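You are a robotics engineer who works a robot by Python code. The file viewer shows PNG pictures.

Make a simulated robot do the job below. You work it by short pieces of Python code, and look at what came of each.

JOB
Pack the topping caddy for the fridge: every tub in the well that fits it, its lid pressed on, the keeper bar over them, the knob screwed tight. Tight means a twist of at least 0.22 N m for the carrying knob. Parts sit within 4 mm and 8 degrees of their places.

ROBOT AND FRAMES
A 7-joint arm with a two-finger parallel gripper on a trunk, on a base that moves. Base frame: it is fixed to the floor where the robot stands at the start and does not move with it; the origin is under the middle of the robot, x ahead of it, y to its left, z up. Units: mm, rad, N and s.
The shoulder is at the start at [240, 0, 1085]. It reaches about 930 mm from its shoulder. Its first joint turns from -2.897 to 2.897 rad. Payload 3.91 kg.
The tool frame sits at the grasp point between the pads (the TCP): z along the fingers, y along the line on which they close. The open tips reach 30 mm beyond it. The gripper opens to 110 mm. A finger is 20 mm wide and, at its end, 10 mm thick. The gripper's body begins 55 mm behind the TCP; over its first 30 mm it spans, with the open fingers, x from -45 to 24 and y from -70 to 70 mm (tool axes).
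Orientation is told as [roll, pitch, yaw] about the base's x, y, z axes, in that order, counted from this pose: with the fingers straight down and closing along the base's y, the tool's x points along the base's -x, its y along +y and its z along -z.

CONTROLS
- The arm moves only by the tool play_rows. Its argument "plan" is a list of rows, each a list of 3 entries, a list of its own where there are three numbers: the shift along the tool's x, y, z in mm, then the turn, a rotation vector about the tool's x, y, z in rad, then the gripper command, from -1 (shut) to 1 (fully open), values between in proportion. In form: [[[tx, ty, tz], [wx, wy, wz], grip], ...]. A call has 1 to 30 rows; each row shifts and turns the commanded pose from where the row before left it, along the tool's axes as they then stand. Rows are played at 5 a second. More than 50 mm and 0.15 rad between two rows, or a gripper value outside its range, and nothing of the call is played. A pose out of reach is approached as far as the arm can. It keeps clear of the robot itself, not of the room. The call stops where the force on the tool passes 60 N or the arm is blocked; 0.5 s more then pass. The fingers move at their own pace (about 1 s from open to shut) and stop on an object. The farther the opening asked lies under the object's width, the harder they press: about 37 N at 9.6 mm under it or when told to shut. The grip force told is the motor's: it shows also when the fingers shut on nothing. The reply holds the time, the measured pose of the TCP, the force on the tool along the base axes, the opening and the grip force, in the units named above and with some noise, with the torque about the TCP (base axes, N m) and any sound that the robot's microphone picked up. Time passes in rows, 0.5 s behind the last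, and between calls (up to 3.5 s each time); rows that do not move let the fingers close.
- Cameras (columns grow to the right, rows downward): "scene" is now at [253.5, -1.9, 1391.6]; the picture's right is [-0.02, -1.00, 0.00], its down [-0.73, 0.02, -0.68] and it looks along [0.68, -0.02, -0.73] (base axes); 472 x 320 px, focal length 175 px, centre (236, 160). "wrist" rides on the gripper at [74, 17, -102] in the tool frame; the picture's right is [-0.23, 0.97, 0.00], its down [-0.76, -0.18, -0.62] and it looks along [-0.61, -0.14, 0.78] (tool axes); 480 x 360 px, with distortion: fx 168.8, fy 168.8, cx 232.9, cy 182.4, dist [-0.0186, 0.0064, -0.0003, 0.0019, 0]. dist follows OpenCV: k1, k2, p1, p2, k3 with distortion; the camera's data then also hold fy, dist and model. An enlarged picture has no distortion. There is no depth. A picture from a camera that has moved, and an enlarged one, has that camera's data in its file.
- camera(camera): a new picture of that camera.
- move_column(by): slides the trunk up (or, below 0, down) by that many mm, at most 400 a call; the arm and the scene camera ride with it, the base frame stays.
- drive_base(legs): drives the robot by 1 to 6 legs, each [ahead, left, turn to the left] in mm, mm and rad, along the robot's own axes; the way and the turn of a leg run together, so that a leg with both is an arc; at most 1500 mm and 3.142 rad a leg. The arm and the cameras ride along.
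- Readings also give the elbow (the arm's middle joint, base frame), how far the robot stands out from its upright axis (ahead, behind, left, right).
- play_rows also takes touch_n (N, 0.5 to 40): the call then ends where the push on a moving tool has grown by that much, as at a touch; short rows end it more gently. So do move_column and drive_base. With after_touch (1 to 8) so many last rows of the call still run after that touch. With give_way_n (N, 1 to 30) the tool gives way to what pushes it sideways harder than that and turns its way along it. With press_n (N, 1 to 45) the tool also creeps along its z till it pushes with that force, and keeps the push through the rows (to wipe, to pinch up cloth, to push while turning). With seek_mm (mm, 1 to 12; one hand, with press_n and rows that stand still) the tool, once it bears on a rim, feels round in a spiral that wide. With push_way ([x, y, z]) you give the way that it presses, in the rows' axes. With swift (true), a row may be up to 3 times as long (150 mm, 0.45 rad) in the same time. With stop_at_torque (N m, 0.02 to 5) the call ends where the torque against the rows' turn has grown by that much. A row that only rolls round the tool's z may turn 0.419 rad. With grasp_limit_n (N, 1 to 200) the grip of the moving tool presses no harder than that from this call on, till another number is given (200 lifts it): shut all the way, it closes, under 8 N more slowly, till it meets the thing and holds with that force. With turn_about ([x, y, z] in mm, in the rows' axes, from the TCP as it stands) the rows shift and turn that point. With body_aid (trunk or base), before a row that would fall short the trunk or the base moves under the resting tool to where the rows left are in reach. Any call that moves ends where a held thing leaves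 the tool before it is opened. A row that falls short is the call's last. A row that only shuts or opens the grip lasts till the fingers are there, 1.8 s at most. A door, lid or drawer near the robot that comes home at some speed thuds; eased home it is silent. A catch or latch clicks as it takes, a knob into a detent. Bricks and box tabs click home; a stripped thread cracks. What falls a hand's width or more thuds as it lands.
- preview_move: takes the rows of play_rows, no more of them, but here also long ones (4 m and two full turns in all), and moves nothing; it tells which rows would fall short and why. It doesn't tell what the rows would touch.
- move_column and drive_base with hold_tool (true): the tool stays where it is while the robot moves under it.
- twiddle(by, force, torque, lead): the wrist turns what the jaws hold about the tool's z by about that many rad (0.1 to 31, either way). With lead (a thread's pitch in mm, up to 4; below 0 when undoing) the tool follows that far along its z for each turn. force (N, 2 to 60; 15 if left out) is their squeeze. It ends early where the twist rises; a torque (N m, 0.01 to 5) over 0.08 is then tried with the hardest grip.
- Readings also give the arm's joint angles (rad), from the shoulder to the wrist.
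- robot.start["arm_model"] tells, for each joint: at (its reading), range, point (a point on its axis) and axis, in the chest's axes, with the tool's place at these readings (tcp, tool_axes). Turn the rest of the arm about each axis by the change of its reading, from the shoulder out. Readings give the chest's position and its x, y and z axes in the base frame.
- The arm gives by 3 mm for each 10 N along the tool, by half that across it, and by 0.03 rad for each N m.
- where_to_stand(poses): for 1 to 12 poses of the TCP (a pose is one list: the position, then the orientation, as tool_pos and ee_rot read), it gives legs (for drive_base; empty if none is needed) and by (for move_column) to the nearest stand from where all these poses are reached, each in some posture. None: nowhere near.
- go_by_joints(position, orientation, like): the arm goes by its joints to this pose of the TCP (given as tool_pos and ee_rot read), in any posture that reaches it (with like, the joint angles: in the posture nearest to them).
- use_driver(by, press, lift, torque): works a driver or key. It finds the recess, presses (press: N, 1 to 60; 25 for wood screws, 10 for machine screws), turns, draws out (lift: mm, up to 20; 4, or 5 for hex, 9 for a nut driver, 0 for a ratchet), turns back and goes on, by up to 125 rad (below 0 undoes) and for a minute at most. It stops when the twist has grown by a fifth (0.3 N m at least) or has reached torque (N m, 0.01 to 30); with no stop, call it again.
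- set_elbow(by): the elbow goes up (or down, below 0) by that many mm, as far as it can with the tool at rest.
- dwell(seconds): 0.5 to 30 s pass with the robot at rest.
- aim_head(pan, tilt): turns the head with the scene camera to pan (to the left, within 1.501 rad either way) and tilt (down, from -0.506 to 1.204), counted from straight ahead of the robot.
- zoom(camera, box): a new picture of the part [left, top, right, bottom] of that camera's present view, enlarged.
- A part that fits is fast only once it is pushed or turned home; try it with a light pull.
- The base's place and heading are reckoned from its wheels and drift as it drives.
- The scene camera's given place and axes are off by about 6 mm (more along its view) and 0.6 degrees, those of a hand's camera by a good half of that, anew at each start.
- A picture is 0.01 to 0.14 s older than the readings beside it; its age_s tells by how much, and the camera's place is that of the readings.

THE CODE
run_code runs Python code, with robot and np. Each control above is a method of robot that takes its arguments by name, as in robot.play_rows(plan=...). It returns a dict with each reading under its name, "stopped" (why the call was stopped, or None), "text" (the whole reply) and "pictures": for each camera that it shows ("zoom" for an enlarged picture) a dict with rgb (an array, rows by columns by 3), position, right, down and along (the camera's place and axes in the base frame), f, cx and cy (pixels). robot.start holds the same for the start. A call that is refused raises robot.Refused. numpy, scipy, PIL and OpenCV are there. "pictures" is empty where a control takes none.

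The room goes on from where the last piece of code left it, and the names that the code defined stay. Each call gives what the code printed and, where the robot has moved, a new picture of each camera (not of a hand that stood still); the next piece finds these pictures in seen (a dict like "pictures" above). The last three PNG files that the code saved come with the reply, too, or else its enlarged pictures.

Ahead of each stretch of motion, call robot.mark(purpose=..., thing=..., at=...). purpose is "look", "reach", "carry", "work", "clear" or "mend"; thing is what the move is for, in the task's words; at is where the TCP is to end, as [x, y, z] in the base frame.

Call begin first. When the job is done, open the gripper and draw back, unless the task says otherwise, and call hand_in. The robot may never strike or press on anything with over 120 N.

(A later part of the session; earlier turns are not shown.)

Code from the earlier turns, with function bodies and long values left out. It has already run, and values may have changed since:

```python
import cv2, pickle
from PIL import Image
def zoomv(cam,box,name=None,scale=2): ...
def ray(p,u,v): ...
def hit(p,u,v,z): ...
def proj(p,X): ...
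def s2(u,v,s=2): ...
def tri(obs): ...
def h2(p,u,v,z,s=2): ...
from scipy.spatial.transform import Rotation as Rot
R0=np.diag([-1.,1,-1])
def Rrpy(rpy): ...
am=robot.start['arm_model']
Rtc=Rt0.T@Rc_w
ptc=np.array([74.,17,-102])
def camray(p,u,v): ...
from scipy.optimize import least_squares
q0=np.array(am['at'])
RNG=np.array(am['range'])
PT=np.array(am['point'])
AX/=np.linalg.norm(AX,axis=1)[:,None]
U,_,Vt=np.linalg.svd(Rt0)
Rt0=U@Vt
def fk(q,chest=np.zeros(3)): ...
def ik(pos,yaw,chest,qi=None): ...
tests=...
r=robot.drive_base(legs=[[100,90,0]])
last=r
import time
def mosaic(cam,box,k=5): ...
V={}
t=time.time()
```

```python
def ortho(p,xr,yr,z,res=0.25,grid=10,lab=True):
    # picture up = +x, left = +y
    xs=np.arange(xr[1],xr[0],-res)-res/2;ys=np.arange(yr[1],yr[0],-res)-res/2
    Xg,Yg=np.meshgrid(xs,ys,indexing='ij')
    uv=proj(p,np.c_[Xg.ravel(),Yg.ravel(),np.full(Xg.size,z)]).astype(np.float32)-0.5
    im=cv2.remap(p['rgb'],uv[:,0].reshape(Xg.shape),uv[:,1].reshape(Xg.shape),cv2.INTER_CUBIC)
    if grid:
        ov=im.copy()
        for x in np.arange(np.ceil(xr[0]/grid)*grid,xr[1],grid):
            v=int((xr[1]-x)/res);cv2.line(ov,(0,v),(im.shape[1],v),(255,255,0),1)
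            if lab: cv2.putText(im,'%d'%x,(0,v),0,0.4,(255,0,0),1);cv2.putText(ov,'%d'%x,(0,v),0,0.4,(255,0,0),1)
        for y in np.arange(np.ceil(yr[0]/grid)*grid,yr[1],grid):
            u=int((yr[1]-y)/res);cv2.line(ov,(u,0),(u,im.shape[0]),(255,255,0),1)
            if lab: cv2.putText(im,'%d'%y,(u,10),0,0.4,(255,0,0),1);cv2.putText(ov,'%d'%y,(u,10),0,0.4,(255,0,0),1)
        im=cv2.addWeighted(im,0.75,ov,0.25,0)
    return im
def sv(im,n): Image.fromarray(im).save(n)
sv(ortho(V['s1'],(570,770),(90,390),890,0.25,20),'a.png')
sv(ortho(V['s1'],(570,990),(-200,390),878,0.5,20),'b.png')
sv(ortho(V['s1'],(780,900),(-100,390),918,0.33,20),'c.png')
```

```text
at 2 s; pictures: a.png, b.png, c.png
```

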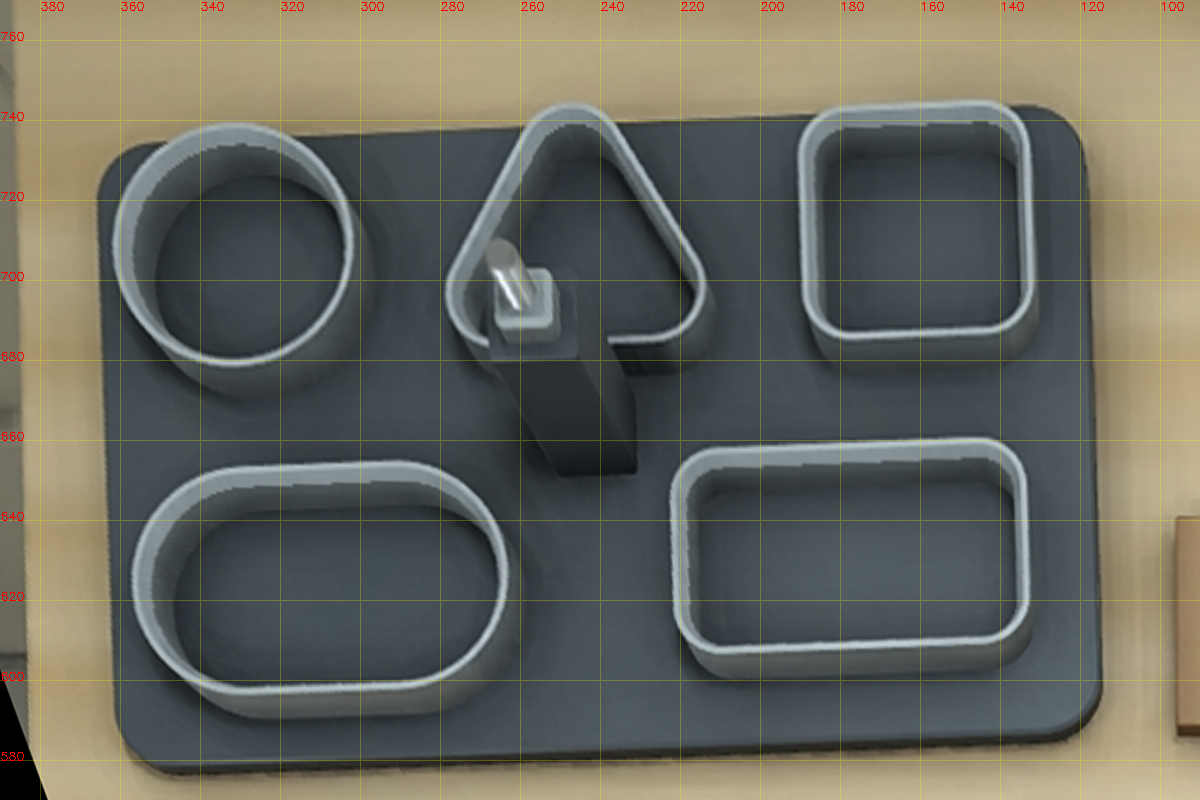

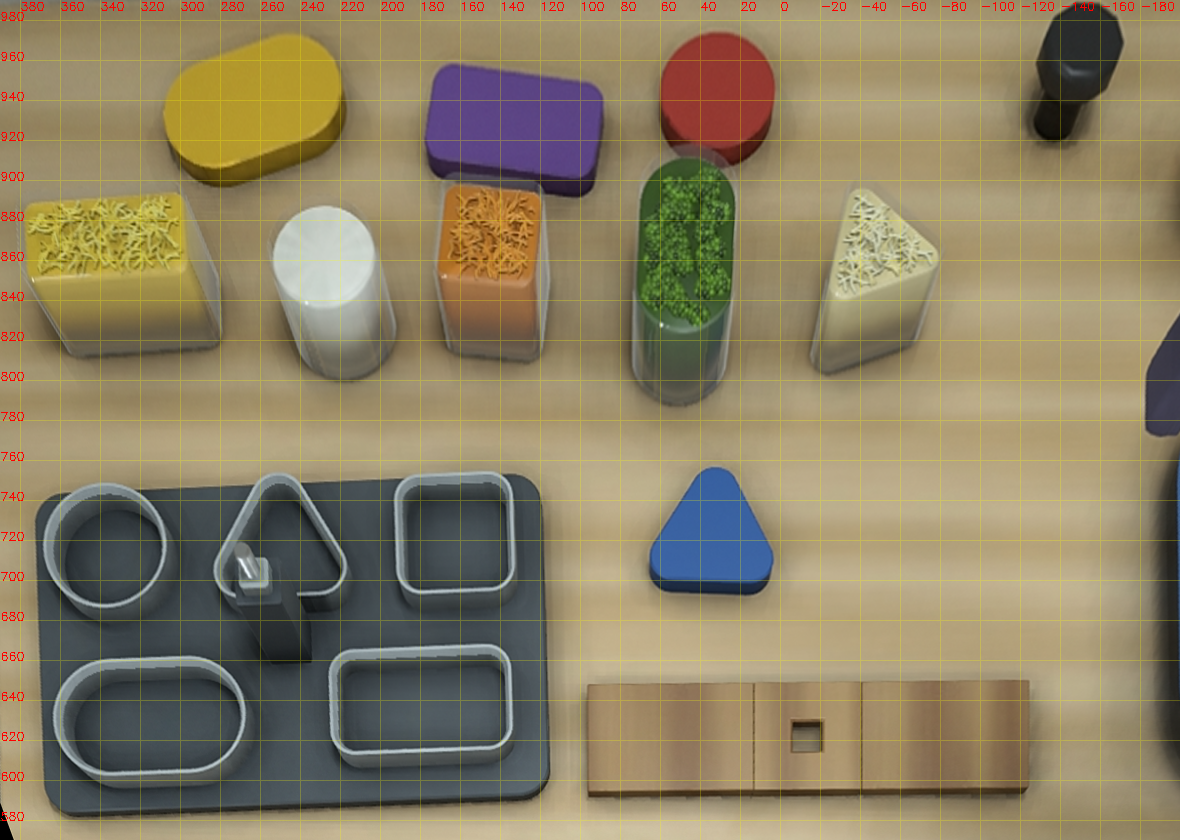

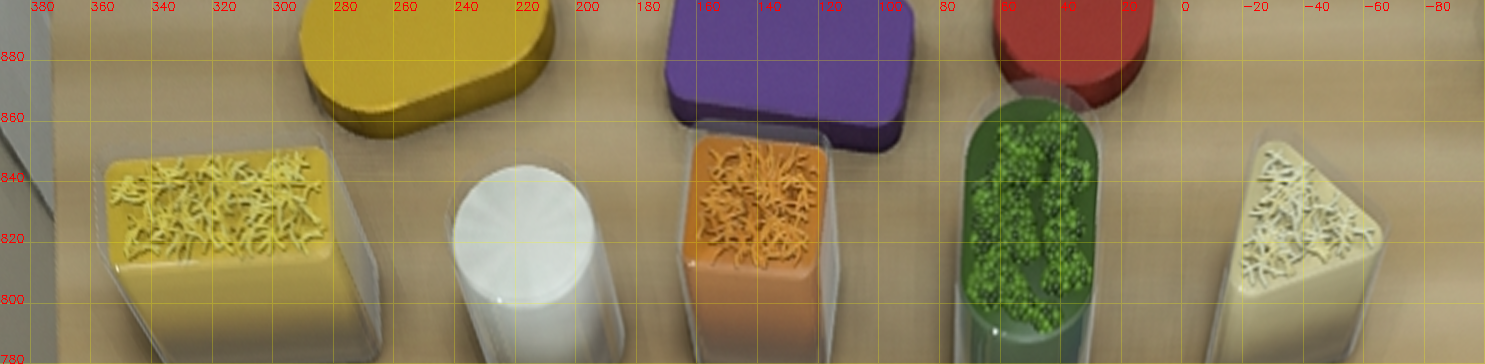

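```python
def gv(gap): return float(np.clip(gap/55.-1,-1,1))
ST=dict(p=np.array([609.9,-130.8,1105.6]),R=Rrpy([0,0,-0.001]),g=1.0)
LOG=[]
def curve(pts,rad=60):
    pts=[np.array(p,float) for p in pts];out=[pts[0]]
    for i in range(1,len(pts)-1):
        a,b,c=pts[i-1],pts[i],pts[i+1];r_=rad[i-1] if hasattr(rad,'__len__') else rad
        la,lc=np.linalg.norm(a-b),np.linalg.norm(c-b)
        ra=min(r_,la*(1 if i==1 else .5));rc=min(r_,lc*(1 if i==len(pts)-2 else .5))
        p0=b+(a-b)/la*ra;p2=b+(c-b)/lc*rc
        for t in np.linspace(0,1,20): out.append((1-t)**2*p0+2*t*(1-t)*b+t*t*p2)
    out.append(pts[-1]);out=np.array(out)
    s=np.r_[0,np.cumsum(np.linalg.norm(np.diff(out,axis=0),axis=1))]
    return out,s
def yaw_of(R): return Rot.from_matrix(R@R0.T).as_euler('xyz')[2]
def plan(pts,yaw=None,g=None,vmax=45,rad=60,turn=(0,1),gr=(0,1),n=None,tilt=(0,0),dyaw=None,ramp=2.5):
    P,s=curve([ST['p']]+list(pts),rad);L=s[-1]
    e0=Rot.from_matrix(ST['R']@R0.T).as_euler('xyz')
    dy=0 if yaw is None else (yaw-e0[2]+np.pi)%(2*np.pi)-np.pi
    if dyaw is not None: dy=dyaw
    de=np.array([tilt[0]-e0[0],tilt[1]-e0[1],dy])
    g=ST['g'] if g is None else g
    for N in ([n] if n else range(1,60)):
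        i=np.arange(N)+.5;v=np.minimum(1,np.minimum(i,N-i)/ramp+0.1);fr=np.cumsum(v)/v.sum()
        tt=(np.arange(N)+1)/N
        ft=np.clip((tt-turn[0])/(turn[1]-turn[0]),0,1);ft=0.7*ft+0.3*(3*ft**2-2*ft**3)
        if L*np.diff(np.r_[0,fr]).max()<=vmax and np.linalg.norm(de)*np.diff(np.r_[0,ft]).max()<=0.148: break
    fg=np.clip((tt-gr[0])/(gr[1]-gr[0]),0,1)
    rows=[];p,R=ST['p'].copy(),ST['R'].copy()
    for k in range(N):
        pn=np.array([np.interp(fr[k]*L,s,P[:,j]) for j in range(3)]);Rn=Rrpy(e0+de*ft[k])
        rows.append([(R.T@(pn-p)).round(3).tolist(),Rot.from_matrix(R.T@Rn).as_rotvec().round(5).tolist(),round(ST['g']+(g-ST['g'])*fg[k],4)])
        p,R=pn,Rn
    return rows,p,R,g
def short(r):
    print('t',r['time'],'pos',r['tool_pos'],'rot',r['ee_rot'],'F',r['ft_force'],'M',r['ft_torque'],'gap',r['finger_gap'],'gf',r['grip_force'],'stop',r['stopped'])
    for l in r['text'].split('\n'):
        if not any(l.startswith(k) for k in('time','tool_pos','ee_rot','ft_force:','ft_torque','finger_gap','grip_force','elbow','trunk','robot x','stands','chest','head')): print('  ',l)
def play(pl,**kw):
    global last
    rows,p,R,g=pl
    r=robot.play_rows(plan=rows,**kw);last=r
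    if r['stopped']: ST.update(p=np.array(r['tool_pos'],float),R=R,g=g)
    else: ST.update(p=p,R=R,g=g)
    LOG.append(dict(cmd=p.copy(),R=R.copy(),r={k:v for k,v in r.items() if k!='pictures'},cam={k:{a:b for a,b in v.items() if a!='rgb'} for k,v in r['pictures'].items()}))
    short(r);print('   cmd',p.round(1),round(yaw_of(R),3),'rows',len(rows))
    return r
def grab(name,box=(0,0,480,240),k=4,cam='wrist'):
    v=mosaic(cam,list(box),k);v['r']={a:b for a,b in last.items() if a!='pictures'};v['cmd']=(ST['p'].copy(),ST['R'].copy());V[name]=v;return v
pl=plan([[695,80,1060]],yaw=0.55,g=1.0)
print(robot.preview_move(plan=pl[0])['text'])
robot.mark(purpose='reach',thing='rectangular tub',at=[835,320,925])
play(pl)
sv(grab('w2')['rgb'],'a.png')
print(V['w2']['position'])
```

```text
every row is in reach
t 3.7 pos [694.9, 81.4, 1058.9] rot [-0.001, 0.0, 0.553] F [0.2, 0.0, 0.5] M [0.0, -0.01, 0.03] gap 109.9 gf 0.0 stop None
   joint angles: [1.215, 1.922, -1.208, 2.168, 2.061, -1.653, 0.485]
   joints allow a turn about the tool's z of: [0.698, -3.665]
   cmd [ 695.   80. 1060.] 0.55 rows 8
[ 625.3   56.6 1161.3]
at 4 s; pictures: scene, wrist, a.png
```

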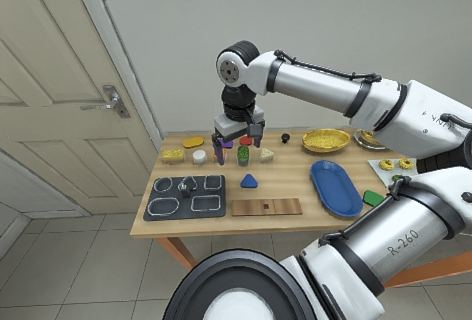

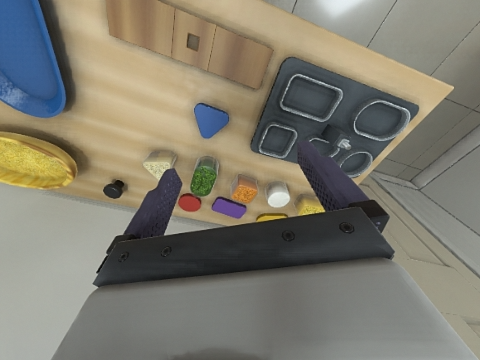

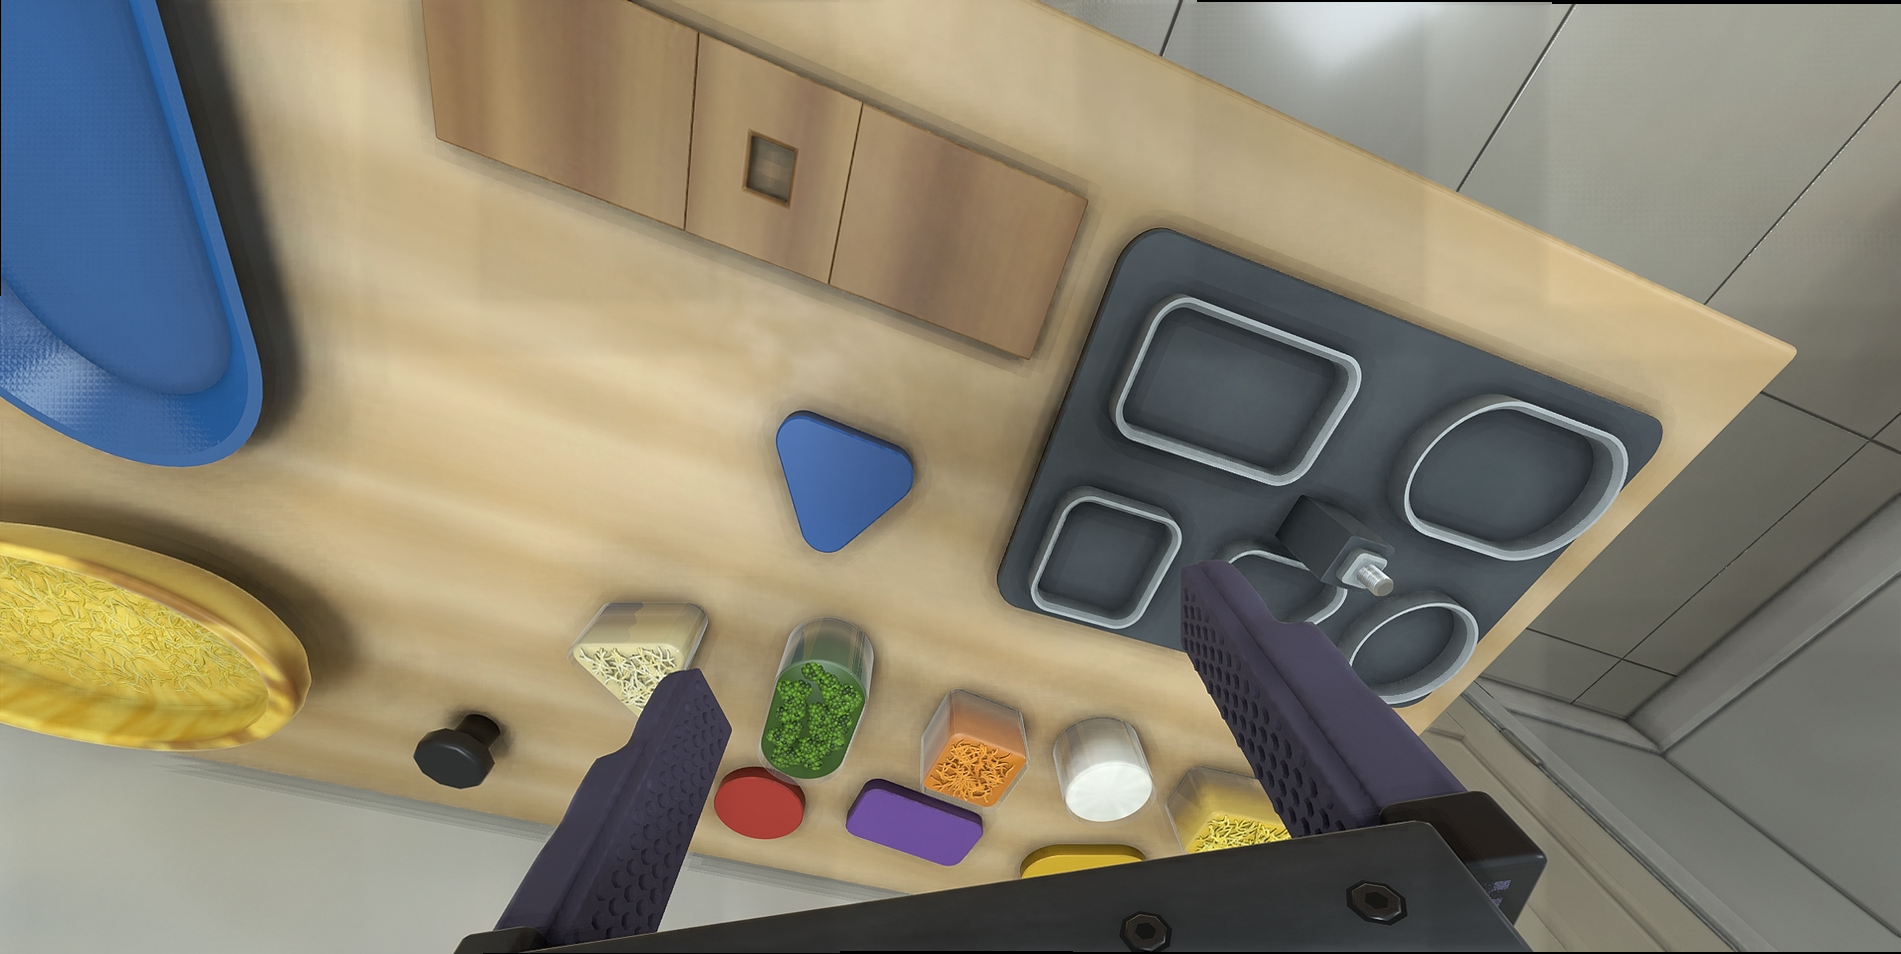

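```python
pl=plan([[833,318,1000]],yaw=1.62,g=gv(76))
print(robot.preview_move(plan=pl[0])['text'])
play(pl)
sv(grab('w3')['rgb'],'a.png')
print(V['w3']['position'])
```

```text
every row is in reach
t 6.0 pos [833.7, 319.7, 1000.1] rot [-0.004, 0.002, 1.622] F [-0.1, -0.3, 0.7] M [-0.02, 0.03, -0.03] gap 75.9 gf 0.1 stop None
   joint angles: [0.375, 1.791, -1.482, 1.583, 1.787, -1.658, -0.394]
   joints allow a turn about the tool's z of: [3.491, -2.618]
   cmd [ 833.  318. 1000.] 1.62 rows 9
[ 821.1  245.5 1102.8]
at 6 s; pictures: scene, wrist, a.png
```

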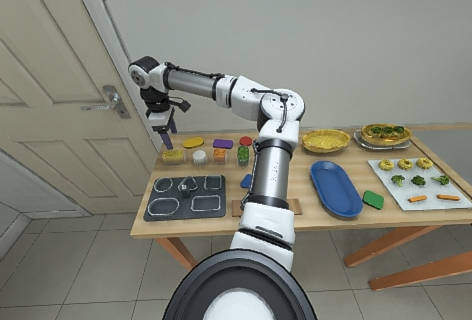

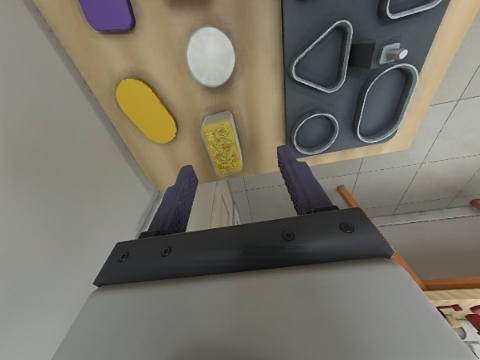

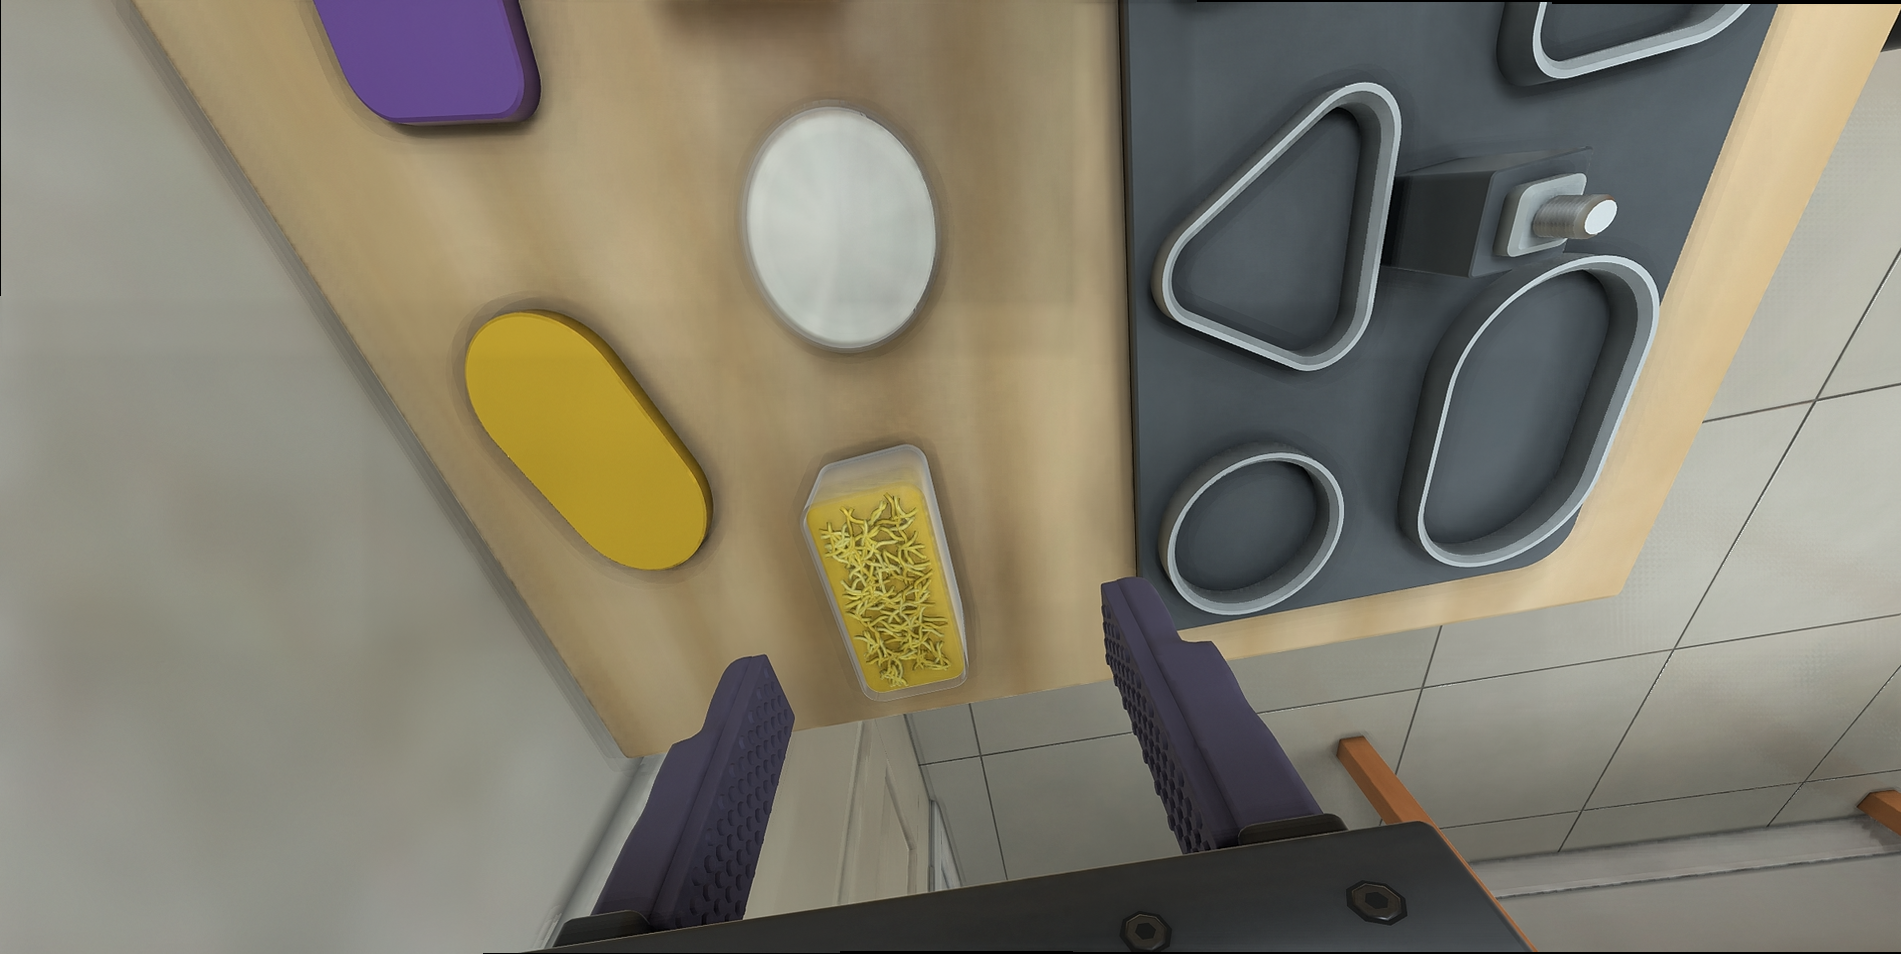

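```python
PTS={'FL':dict(s1=(584,454.5),w1=(984,302),w2=(1029,359)),'NL':dict(s1=(585,548),w1=(1009,173.5),w2=(1087,201)),
'FR':dict(s1=(986,443),w1=(531,413),w2=(437,137)),'NR':dict(s1=(1011,536),w1=(509,303)),
'sLF':dict(s1=(737,450),w1=(802.5,347),w2=(829,285)),'sLN':dict(s1=(746,543),w1=(807,225),w2=(862,103)),
'sRF':dict(s1=(836,447),w1=(691,374),w2=(685,229)),'sRN':dict(s1=(851,540),w1=(685,258),w2=(699,33)),
'stud':dict(s1=(289,357),w2=(1382,587),w3=(1601,216)),'fill':dict(s1=(389,180),w1=(1174,597),w2=(1109,791),w3=(841,232)),
'ylid':dict(s1=(352,103),w1=(1156,681),w3=(592,450)),'rwell':dict(s1=(171,358),w2=(1414,650),w3=(1253,535)),'tc':dict(w2=(1796,350),w3=(1618,595))}
def Rgiven(v):
    R=np.c_[v['right'],v['down'],v['along']];U,_,Vt=np.linalg.svd(R);return U@Vt
def corrected(v,mount,dv=np.zeros(6)):
    R=Rgiven(v);p=np.array(v['position'])+R@mount[:3]+dv[:3]
    R=Rot.from_rotvec(dv[3:6]*1e-3).as_matrix()@R@Rot.from_rotvec(mount[3:6]*1e-3).as_matrix()
    o=dict(v);o.update(position=p,right=R[:,0],down=R[:,1],along=R[:,2]);return o
names=list(PTS);vs=['s1','w1','w2','w3']
X0=np.array([tri([(V[k],*uv) for k,uv in PTS[n].items()])[0] for n in names])
def res(x):
    mw,ms=x[:6],x[6:12];dv=x[12:30].reshape(3,6);X=x[30:].reshape(-1,3)
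    C={'s1':corrected(V['s1'],ms)}
    for i,k in enumerate(vs[1:]): C[k]=corrected(V[k],mw,dv[i])
    r=[mw/[3,3,3,5,5,5],ms/[5,5,8,8,8,8],(dv/[.7,.7,.7,1,1,1]).ravel()]
    for i,n in enumerate(names):
        for k,uv in PTS[n].items(): r.append((proj(C[k],X[i])[0]-uv)/(3 if n in('fill','ylid','rwell','tc') else 1))
    r.append((X[:8,2]-X[:8,2].mean())/0.2)
    return np.concatenate(r)
s=least_squares(res,np.r_[np.zeros(30),X0.ravel()])
print(s.x[:12].round(2),s.x[12:30].reshape(3,6).round(2));print(np.sqrt(np.diag(np.linalg.inv(s.jac.T@s.jac)))[:12].round(2))
for n,X in zip(names,s.x[30:].reshape(-1,3)): print(n,X.round(1))
print(s.fun[30:].round(1))
print('wrist shift in tool',Rtc@s.x[:3])
MW,MS=s.x[:6].copy(),s.x[6:12].copy();DV={k:s.x[12+6*i:18+6*i].copy() for i,k in enumerate(vs[1:])};DV['s1']=np.zeros(6)
```

```text
[  1.28  -4.5   -4.83  -0.86   0.19  -2.26  -6.35   2.49   3.66  -8.99
 -15.28   1.59] [[ 0.12 -0.04  0.   -0.07 -0.15  0.19]
 [-0.29  0.24  0.55  0.13  0.13 -0.41]
 [ 0.18 -0.32 -0.49 -0.08 -0.17  0.3 ]]
[1.91 2.02 2.37 3.61 3.13 3.36 2.85 3.19 2.83 4.88 4.41 3.41]
FL [656.7 112.5 847.7]
NL [601.9 111.4 847.6]
FR [ 659.8 -117.1  847.6]
NR [ 603.6 -117.   847.6]
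sLF [658.1  25.9 847.7]
sLN [602.6  24.9 847.6]
sRF [658.5 -30.6 847.7]
sRN [603.4 -31.1 847.6]
stud [676.9 266.8 921. ]
fill [845.  241.4 882. ]
ylid [953.4 287.7 854.1]
rwell [716.7 358.5 862.9]
tc [549.5 422.9 841.2]
[-0.3  0.7 -0.6  0.7  0.5 -0.   0.5 -1.1 -0.1 -1.7 -0.3  0.7 -0.3  0.1
 -0.1  0.2 -0.1 -0.1  0.9  0.4  0.9  0.3 -1.4  0.2 -0.6  0.5 -0.2 -0.4
  1.1 -0.2  0.2  0.1  0.6  0.  -1.4  0.8 -0.2 -0.1 -0.9  0.2  0.5 -0.5
  0.3  0.2  0.3 -0.3 -0.  -0.1  0.8  0.  -0.3 -0.4  0.1 -0.3  0.6  0.1
 -1.1 -0.7  0.1  0.2  0.1 -0.2 -0.4  0.6  0.4  0.1  0.   0.6 -1.2  0.4
  0.7  0.8  0.2  0.1 -0.1 -0.3  0.2 -0.1 -0.  -0.1  0.1 -0.1  0.1 -0.1]
wrist shift in tool [ 6.07024364  2.73104465 -0.97213062]
at 6 s; pictures: none, as the robot has not moved
```

```python
def cam(k): return corrected(V[k],MS if V[k]['cam']=='scene' else MW,DV.get(k,np.zeros(6)))
sv(ortho(cam('s1'),(570,790),(110,420),863,0.25,20),'a.png')
sv(ortho(cam('s1'),(570,1010),(-190,420),854,0.5,20),'b.png')
sv(ortho(cam('w3'),(580,1000),(200,420),882,0.33,20),'c.png')
```

```text
at 6 s; pictures: a.png, b.png, c.png
```

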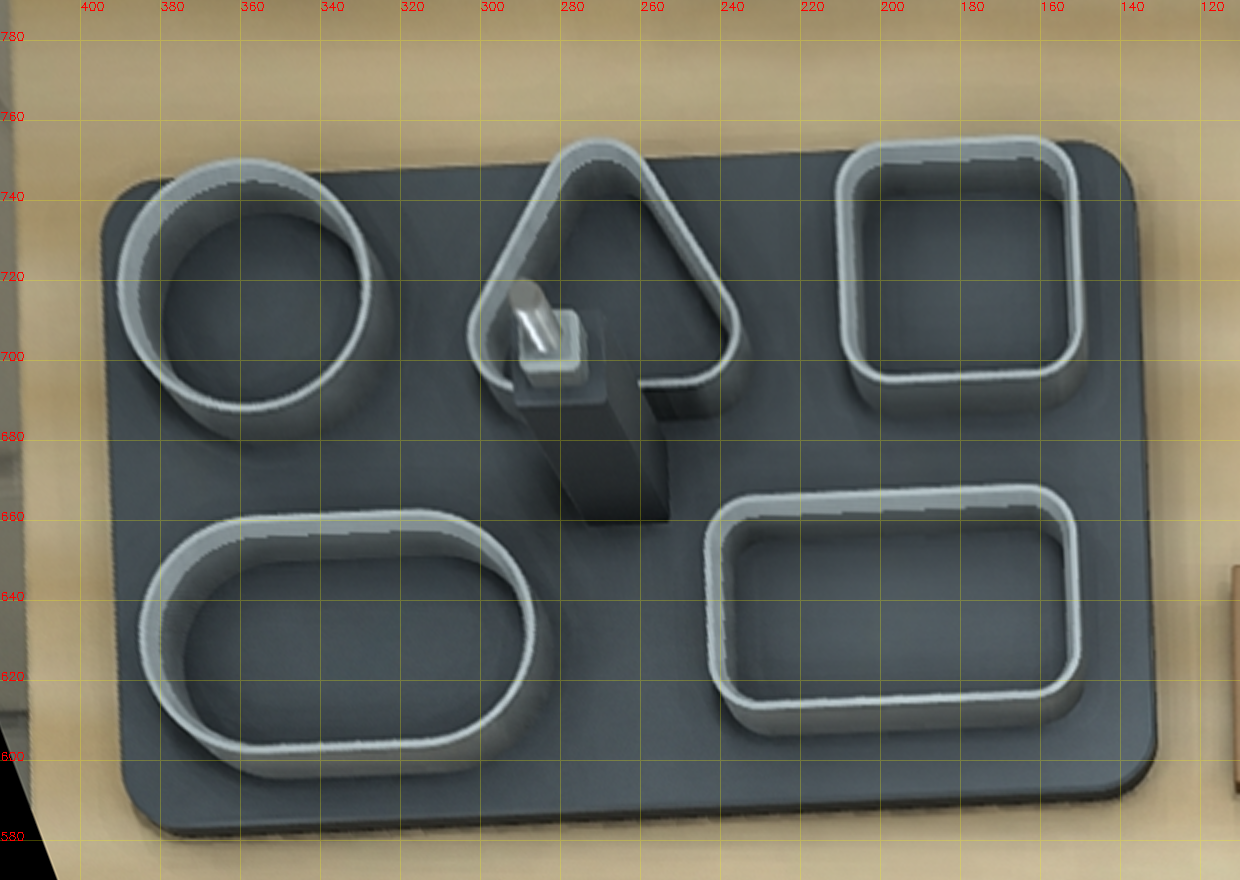

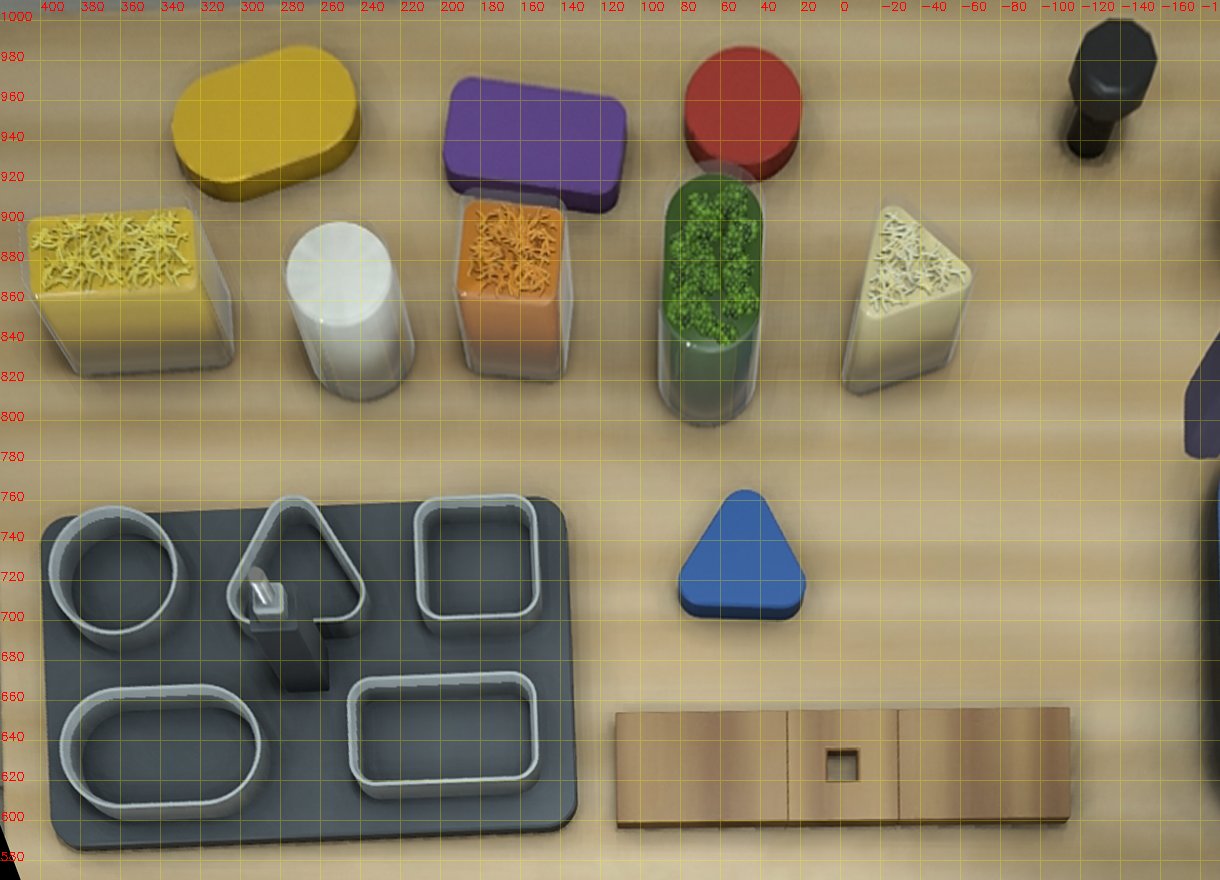

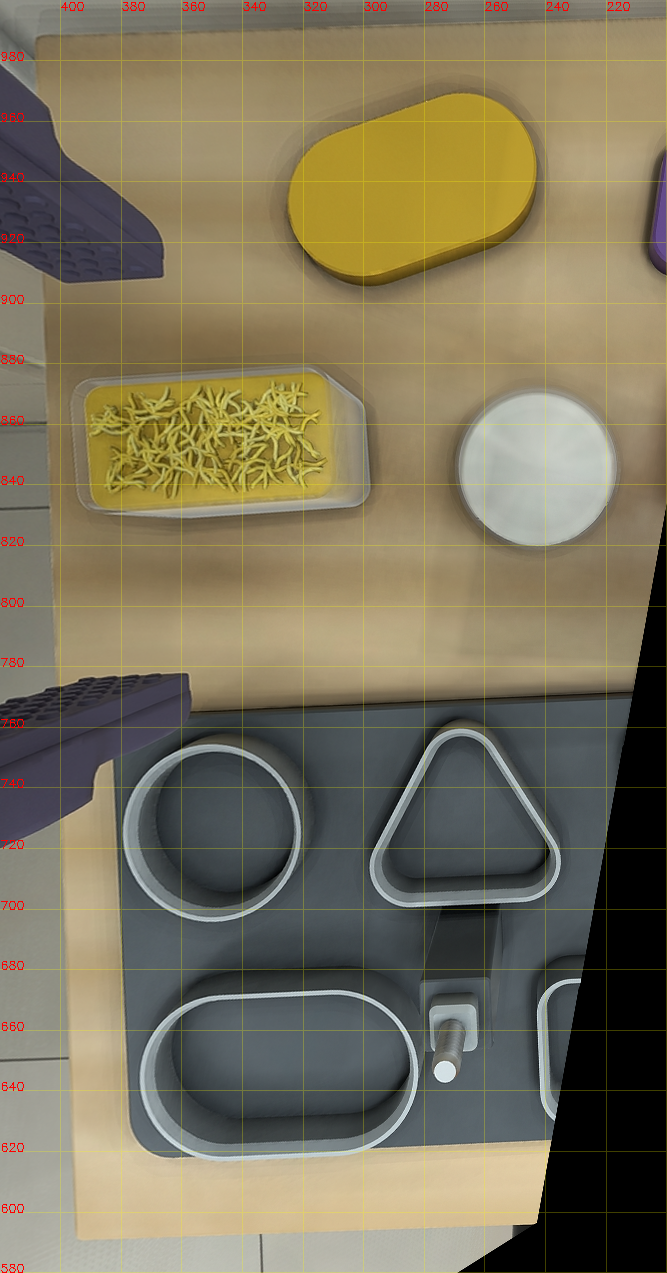

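```python
from scipy.ndimage import map_coordinates
def core(kind,a,b):
    if kind=='rect': return np.array([[a,-b],[a,b],[-a,b],[-a,-b]]),np.array([0,.5,1,1.5])*np.pi
    if kind=='tri':
        an=np.array([0,2,4])*np.pi/3;return a*np.c_[np.cos(an),np.sin(an)],an+np.pi/3
def samples(kind,a,b,r,step=2.5):
    c,na=core(kind,a,b);n=len(c);out=[]
    for i in range(n):
        L=np.linalg.norm(c[(i+1)%n]-c[i]);m=int(L/step)
        for t in (np.arange(m)+.5)/max(m,1): out.append((i,t,na[i]))
        m=int(round(r*2*np.pi/n/step))
        for t in (np.arange(m)+.5)/max(m,1): out.append((i,1.,na[i]+t*2*np.pi/n))
    return np.array(out)
def outline(sh,sm):
    kind,a,b,r,x,y,yaw=sh[:7];c,_=core(kind,a,b);i=sm[:,0].astype(int);t=sm[:,1:2]
    n=np.c_[np.cos(sm[:,2]),np.sin(sm[:,2])];p=c[i]*(1-t)+c[(i+1)%len(c)]*t+r*n
    Rz=np.array([[np.cos(yaw),-np.sin(yaw)],[np.sin(yaw),np.cos(yaw)]])
    return p@Rz.T+[x,y],n@Rz.T
# shapes: kind, half length along local x, along local y (core), corner radius
P={}
def setp(**k): P.update(k)
setp(zt=841.,hbar=6.5,hrim=22.,hlid=13.,hpl=6.,cyaw=0.035,
 wR_x=718.5,wR_y=359.,wR_r=31.5, wT_x=716.,wT_y=269.,wT_a=23.,wT_r=13.5, wS_x=725.,wS_y=180.,wS_a=19.,wS_r=11.5,
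 wO_x=632.,wO_y=336.,wO_b=20.,wO_r=29.5, wQ_x=640.,wQ_y=197.,wQ_a=16.,wQ_b=35.,wQ_r=11.5,
 pl_x=676.,pl_y=267.,pl_a=68.,pl_b=115.,pl_r=16.,
 bar_x=630.3,bar_y=-2.5,bar_yaw=0.01,bar_a=27.7,bar_b=114.3,
 lO_x=952.,lO_y=287.,lO_yaw=0.33,lO_b=20.,lO_r=28., lQ_x=941.,lQ_y=152.,lQ_yaw=-0.12,lQ_a=15.,lQ_b=34.5,lQ_r=10.,
 lR_x=957.,lR_y=48.,lR_r=29.5, lT_x=729.,lT_y=48.5,lT_yaw=0.03,lT_a=22.5,lT_r=12.5,
 lS_x=650.,lS_y=-380.,lS_yaw=-0.5,lS_a=18.,lS_r=10.)
g_=hit(cam('s1'),1441,447,854);print(g_);setp(lS_x=g_[0],lS_y=g_[1])
def wellsh(n,P):
    if n=='R': return ('rect',0,0,P['wR_r'])
    if n=='T': return ('tri',P['wT_a'],0,P['wT_r'])
    if n=='S': return ('rect',P['wS_a'],P['wS_a'],P['wS_r'])
    if n=='O': return ('rect',0,P['wO_b'],P['wO_r'])
    if n=='Q': return ('rect',P['wQ_a'],P['wQ_b'],P['wQ_r'])
def gsh(pre,n,P):
    k=pre+n
    if n=='R': return ('rect',0,0,P[k+'_r'])
    if n=='T': return ('tri',P[k+'_a'],0,P[k+'_r'])
    if n=='S': return ('rect',P[k+'_a'],P[k+'_a'],P[k+'_r'])
    if n=='O': return ('rect',0,P[k+'_b'],P[k+'_r'])
    if n=='Q': return ('rect',P[k+'_a'],P[k+'_b'],P[k+'_r'])
FE={}
for n in 'RTSOQ':
    FE['w'+n]=(lambda P,n=n:gsh('w',n,P)+(P['w%s_x'%n],P['w%s_y'%n],P['cyaw'],P['zt']+P['hrim'],None),'rim')
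    FE['l'+n]=(lambda P,n=n:gsh('l',n,P)+(P['l%s_x'%n],P['l%s_y'%n],P.get('l%s_yaw'%n,0),P['zt']+P['hlid'],P['zt']),'col')
FE['pl']=(lambda P:('rect',P['pl_a'],P['pl_b'],P['pl_r'],P['pl_x'],P['pl_y'],P['cyaw'],P['zt']+P['hpl'],P['zt']),'dark')
FE['bar']=(lambda P:('rect',P['bar_a'],P['bar_b'],0,P['bar_x'],P['bar_y'],P['bar_yaw'],P['zt']+P['hbar'],P['zt']),'dark')
def toolcam(): # true wrist camera in the tool frame
    return ptc+Rtc@MW[:3],Rtc@Rot.from_rotvec(MW[3:]*1e-3).as_matrix()
U,_,Vt=np.linalg.svd(Rtc);Rtc=U@Vt
def camT(v):
    p,R=toolcam();o=dict(v);o.update(position=p,right=R[:,0],down=R[:,1],along=R[:,2]);return o
def vmask(k):
    v=V[k];m=np.ones(v['rgb'].shape[:2],np.uint8)
    m[v['rgb'].sum(2)==0]=0
    if v['cam']=='wrist':
        c=camT(v);g=v['r']['finger_gap']/2
        for s_ in(1,-1):
            for (z0,z1,th) in((-50,33,12),(-50,12,19)):
                pts=np.array([[x,s_*y,z] for x in(-14,12) for y in(g-1.5,g+th) for z in(z0,z1)])
                cv2.fillConvexPoly(m,cv2.convexHull(proj(c,pts).astype(np.int32)),0)
        sc=v['f']/V['w2']['f'];q=(np.array([[440,930],[1500,780],[1600,900],[1600,1500],[300,1500]])-[V['w2']['cx'],V['w2']['cy']])*sc+[v['cx'],v['cy']]
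        cv2.fillConvexPoly(m,q.astype(np.int32),0)
    for poly in v.get('hide',[]): cv2.fillPoly(m,[np.array(poly,np.int32)],0)
    return cv2.erode(m,np.ones((7,7),np.uint8))
def prep(k):
    v=V[k]
    if 'lab' not in v:
        v['lab']=cv2.GaussianBlur(cv2.cvtColor(v['rgb'].astype(np.float32)/255,cv2.COLOR_RGB2Lab),(0,0),0.8)
    v['mask']=vmask(k)
def feat3d(sh,sm,top):
    p,n=outline(sh,sm);z=np.where(top,sh[7],sh[8] if sh[8] is not None else sh[7])
    return np.c_[p,z],np.c_[n,0*z]
def measure(k,fn,rmm,c=None,thr=None):
    v=V[k];c=c or cam(k);f,mode=FE[fn];sh=f(P);sm=samples(*sh[:4])
    p,n=outline(sh,sm);d=np.array(c['position'])[:2]-p
    face=(n*d).sum(1)/np.linalg.norm(d,axis=1);top=(face<0)|(sh[8] is None)
    X,N=feat3d(sh,sm,top);Tn=np.c_[-N[:,1],N[:,0],N[:,2]]
    dep=(X-c['position'])@c['along'];ok=dep>30
    if sh[8] is not None: ok&=np.abs(face)>0.15
    if mode.endswith('_back'): ok&=face<-0.1
    if mode.endswith('_front'): ok&=face>0.1
    u=proj(c,X);t=proj(c,X+0.1*Tn)-u;t/=np.linalg.norm(t,axis=1)[:,None];ni=np.c_[t[:,1],-t[:,0]]
    ni*=np.sign(((proj(c,X+0.1*N)-u)*ni).sum(1))[:,None]
    H,W=v['mask'].shape;ok&=(u[:,0]>8)&(u[:,0]<W-8)&(u[:,1]>8)&(u[:,1]<H-8)
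    ok[ok]&=v['mask'][u[ok,1].astype(int),u[ok,0].astype(int)]>0
    if ok.sum()<4: return None
    sm,top,u,t,ni,dep=sm[ok],top[ok],u[ok],t[ok],ni[ok],dep[ok]
    R_=max(2.,rmm*c['f']/np.median(dep));s=np.arange(-R_-1,R_+1.01,0.25)
    prof=0
    for o in(-2,-1,0,1,2):
        q=u[:,None]+s[None,:,None]*ni[:,None]+o*t[:,None]-0.5
        prof=prof+np.stack([map_coordinates(v['lab'][...,j],[q[...,1],q[...,0]],order=1,mode='nearest') for j in range(3)],-1)/5
    gr=(prof[:,4:]-prof[:,:-4]);s=s[2:-2];m0=mode.split('_')[0]
    sc={'rim':-gr[...,0],'dark':gr[...,0],'col':np.linalg.norm(gr*[0.4,1,1],axis=2),'any':np.linalg.norm(gr,axis=2)}[m0]
    j=sc.argmax(1);best=sc.max(1);good=(j>0)&(j<len(s)-1)&(best>(thr or 1.5))
    if good.sum()<4: return None
    return dict(k=k,fn=fn,sm=sm[good],top=top[good],m=(u+s[j][:,None]*ni)[good],ni=ni[good])
FING=[('w2',(10,1),(1181,570)),('w2',(-10,1),(1182,650)),('w2',(10,-1),(697,669)),('w2',(-10,-1),(732,729)),
      ('w3',(10,1),(1102,586)),('w3',(-10,1),(1106,663)),('w3',(10,-1),(766,654)),('w3',(-10,-1),(795,717))]
def BA(OB,free,views,mount=True,rmms=(2,1,0.7),pts=None,verbose=True,sig=(.7,.7,.7,1,1,1),thr=None,prior={}):
    global MW,MS
    for k in set(k for k,_ in OB): prep(k)
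    for rmm in rmms:
        ms=[m for m in(measure(k,fn,rmm,thr=thr) for k,fn in OB) if m]
        x0=np.r_[[P[n] for n in free],np.concatenate([DV.get(k,np.zeros(6)) for k in views]) if views else [],np.r_[MW,MS] if mount else []]
        nf=len(free);nv=len(views)
        def un(x):
            Q=dict(P);Q.update(zip(free,x[:nf]));dv=dict(DV);dv.update({k:x[nf+6*i:nf+6*i+6] for i,k in enumerate(views)})
            mw,ms_=(x[-12:-6],x[-6:]) if mount else (MW,MS)
            return Q,dv,mw,ms_
        def res(x,split=False):
            Q,dv,mw,ms_=un(x);C={k:corrected(V[k],ms_ if V[k]['cam']=='scene' else mw,dv.get(k,np.zeros(6))) for k in set(m['k'] for m in ms)}
            r=[]
            for m in ms:
                X,_=feat3d(FE[m['fn']][0](Q),m['sm'],m['top']);r.append(((proj(C[m['k']],X)-m['m'])*m['ni']).sum(1))
            if split: return r
            r=np.concatenate(r);r=np.sign(r)*np.sqrt(np.log1p((r/0.8)**2))*0.8/2.0
            pr=[(dv[k]/np.array(sig)) for k in views]+[[(Q[n]-a)/b] for n,(a,b) in prior.items()]
            if mount:
                pr+=[mw/[3,3,3,5,5,5],ms_/[5,5,8,9,9,9]]
                pc=ptc+Rtc@mw[:3];Rc=Rtc@Rot.from_rotvec(mw[3:]*1e-3).as_matrix();e=[]
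                for k,(fx,sy),uv in FING:
                    d=Rc@camray(V[k],*uv);e.append((pc+d*(30-pc[2])/d[2])[:2]-[fx,sy*V[k]['r']['finger_gap']/2])
                pr.append(np.array(e).ravel()/FSIG)
            return np.concatenate([r]+pr)
        s=least_squares(res,x0,x_scale='jac',max_nfev=25)
        Q,dv,mw,ms_=un(s.x);P.update(Q);DV.update(dv);MW,MS=mw.copy(),ms_.copy()
    sd=np.sqrt(np.diag(np.linalg.pinv(s.jac.T@s.jac)))
    if verbose:
        print(', '.join('%s %.3f(%.3f)'%(n,P[n],e) if 'yaw' in n else '%s %.1f(%.1f)'%(n,P[n],e) for n,e in zip(free,sd)))
        for k in views: print(k,DV[k].round(2))
        if mount: print('MW',MW.round(2),sd[-12:-6].round(2),'tool',toolcam()[0].round(2),'MS',MS.round(2));print('fing',(s.fun[-2*len(FING):]*FSIG).round(1))
        print(' '.join('%s/%s:%d,%.1f'%(m['k'],m['fn'],len(r),np.median(np.abs(r))) for m,r in zip(ms,res(s.x,True))))
    return ms
def overlay(k,fns,ms=None,crop=None,scale=1):
    im=V[k]['rgb'].copy();c=cam(k)
    if crop is not None:
        if crop is True:
            uu=np.vstack([proj(c,feat3d(FE[fn][0](P),samples(*FE[fn][0](P)[:4]),t_)[0]) for fn in fns for t_ in(np.ones(len(samples(*FE[fn][0](P)[:4])),bool),np.zeros(len(samples(*FE[fn][0](P)[:4])),bool))])
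            crop=[max(0,int(uu[:,0].min())-30),max(0,int(uu[:,1].min())-30),min(im.shape[1],int(uu[:,0].max())+30),min(im.shape[0],int(uu[:,1].max())+30)]
        im=im[crop[1]:crop[3],crop[0]:crop[2]]
    else: crop=[0,0]
    im=cv2.resize(im,None,fx=scale,fy=scale,interpolation=cv2.INTER_CUBIC)
    for fn in fns:
        sh=FE[fn][0](P);sm=samples(*sh[:4],step=1.5)
        for top in([True] if sh[8] is None else [True,False]):
            X,_=feat3d(sh,sm,np.full(len(sm),top));X=X[(X-c['position'])@c['along']>20]
            for u in (proj(c,X)-crop[:2])*scale-0.5: cv2.circle(im,(int(round(u[0]*4)),int(round(u[1]*4))),4,(255,0,0) if top else (0,0,255),-1,cv2.LINE_AA,2)
    return im
FSIG=2.
V['s1']['hide']=[[(1010,0),(1595,0),(1595,270),(1010,270)]]
OB=[(k,fn) for k in('s1','w1','w2','w3') for fn in FE]
sv(overlay('s1',list(FE)),'a.png');sv(overlay('w2',list(FE)),'b.png');sv(overlay('w3',list(FE)),'c.png')
```

```text
[ 648.65057015 -367.48677932  854.        ]
at 6 s; pictures: a.png, b.png, c.png
```

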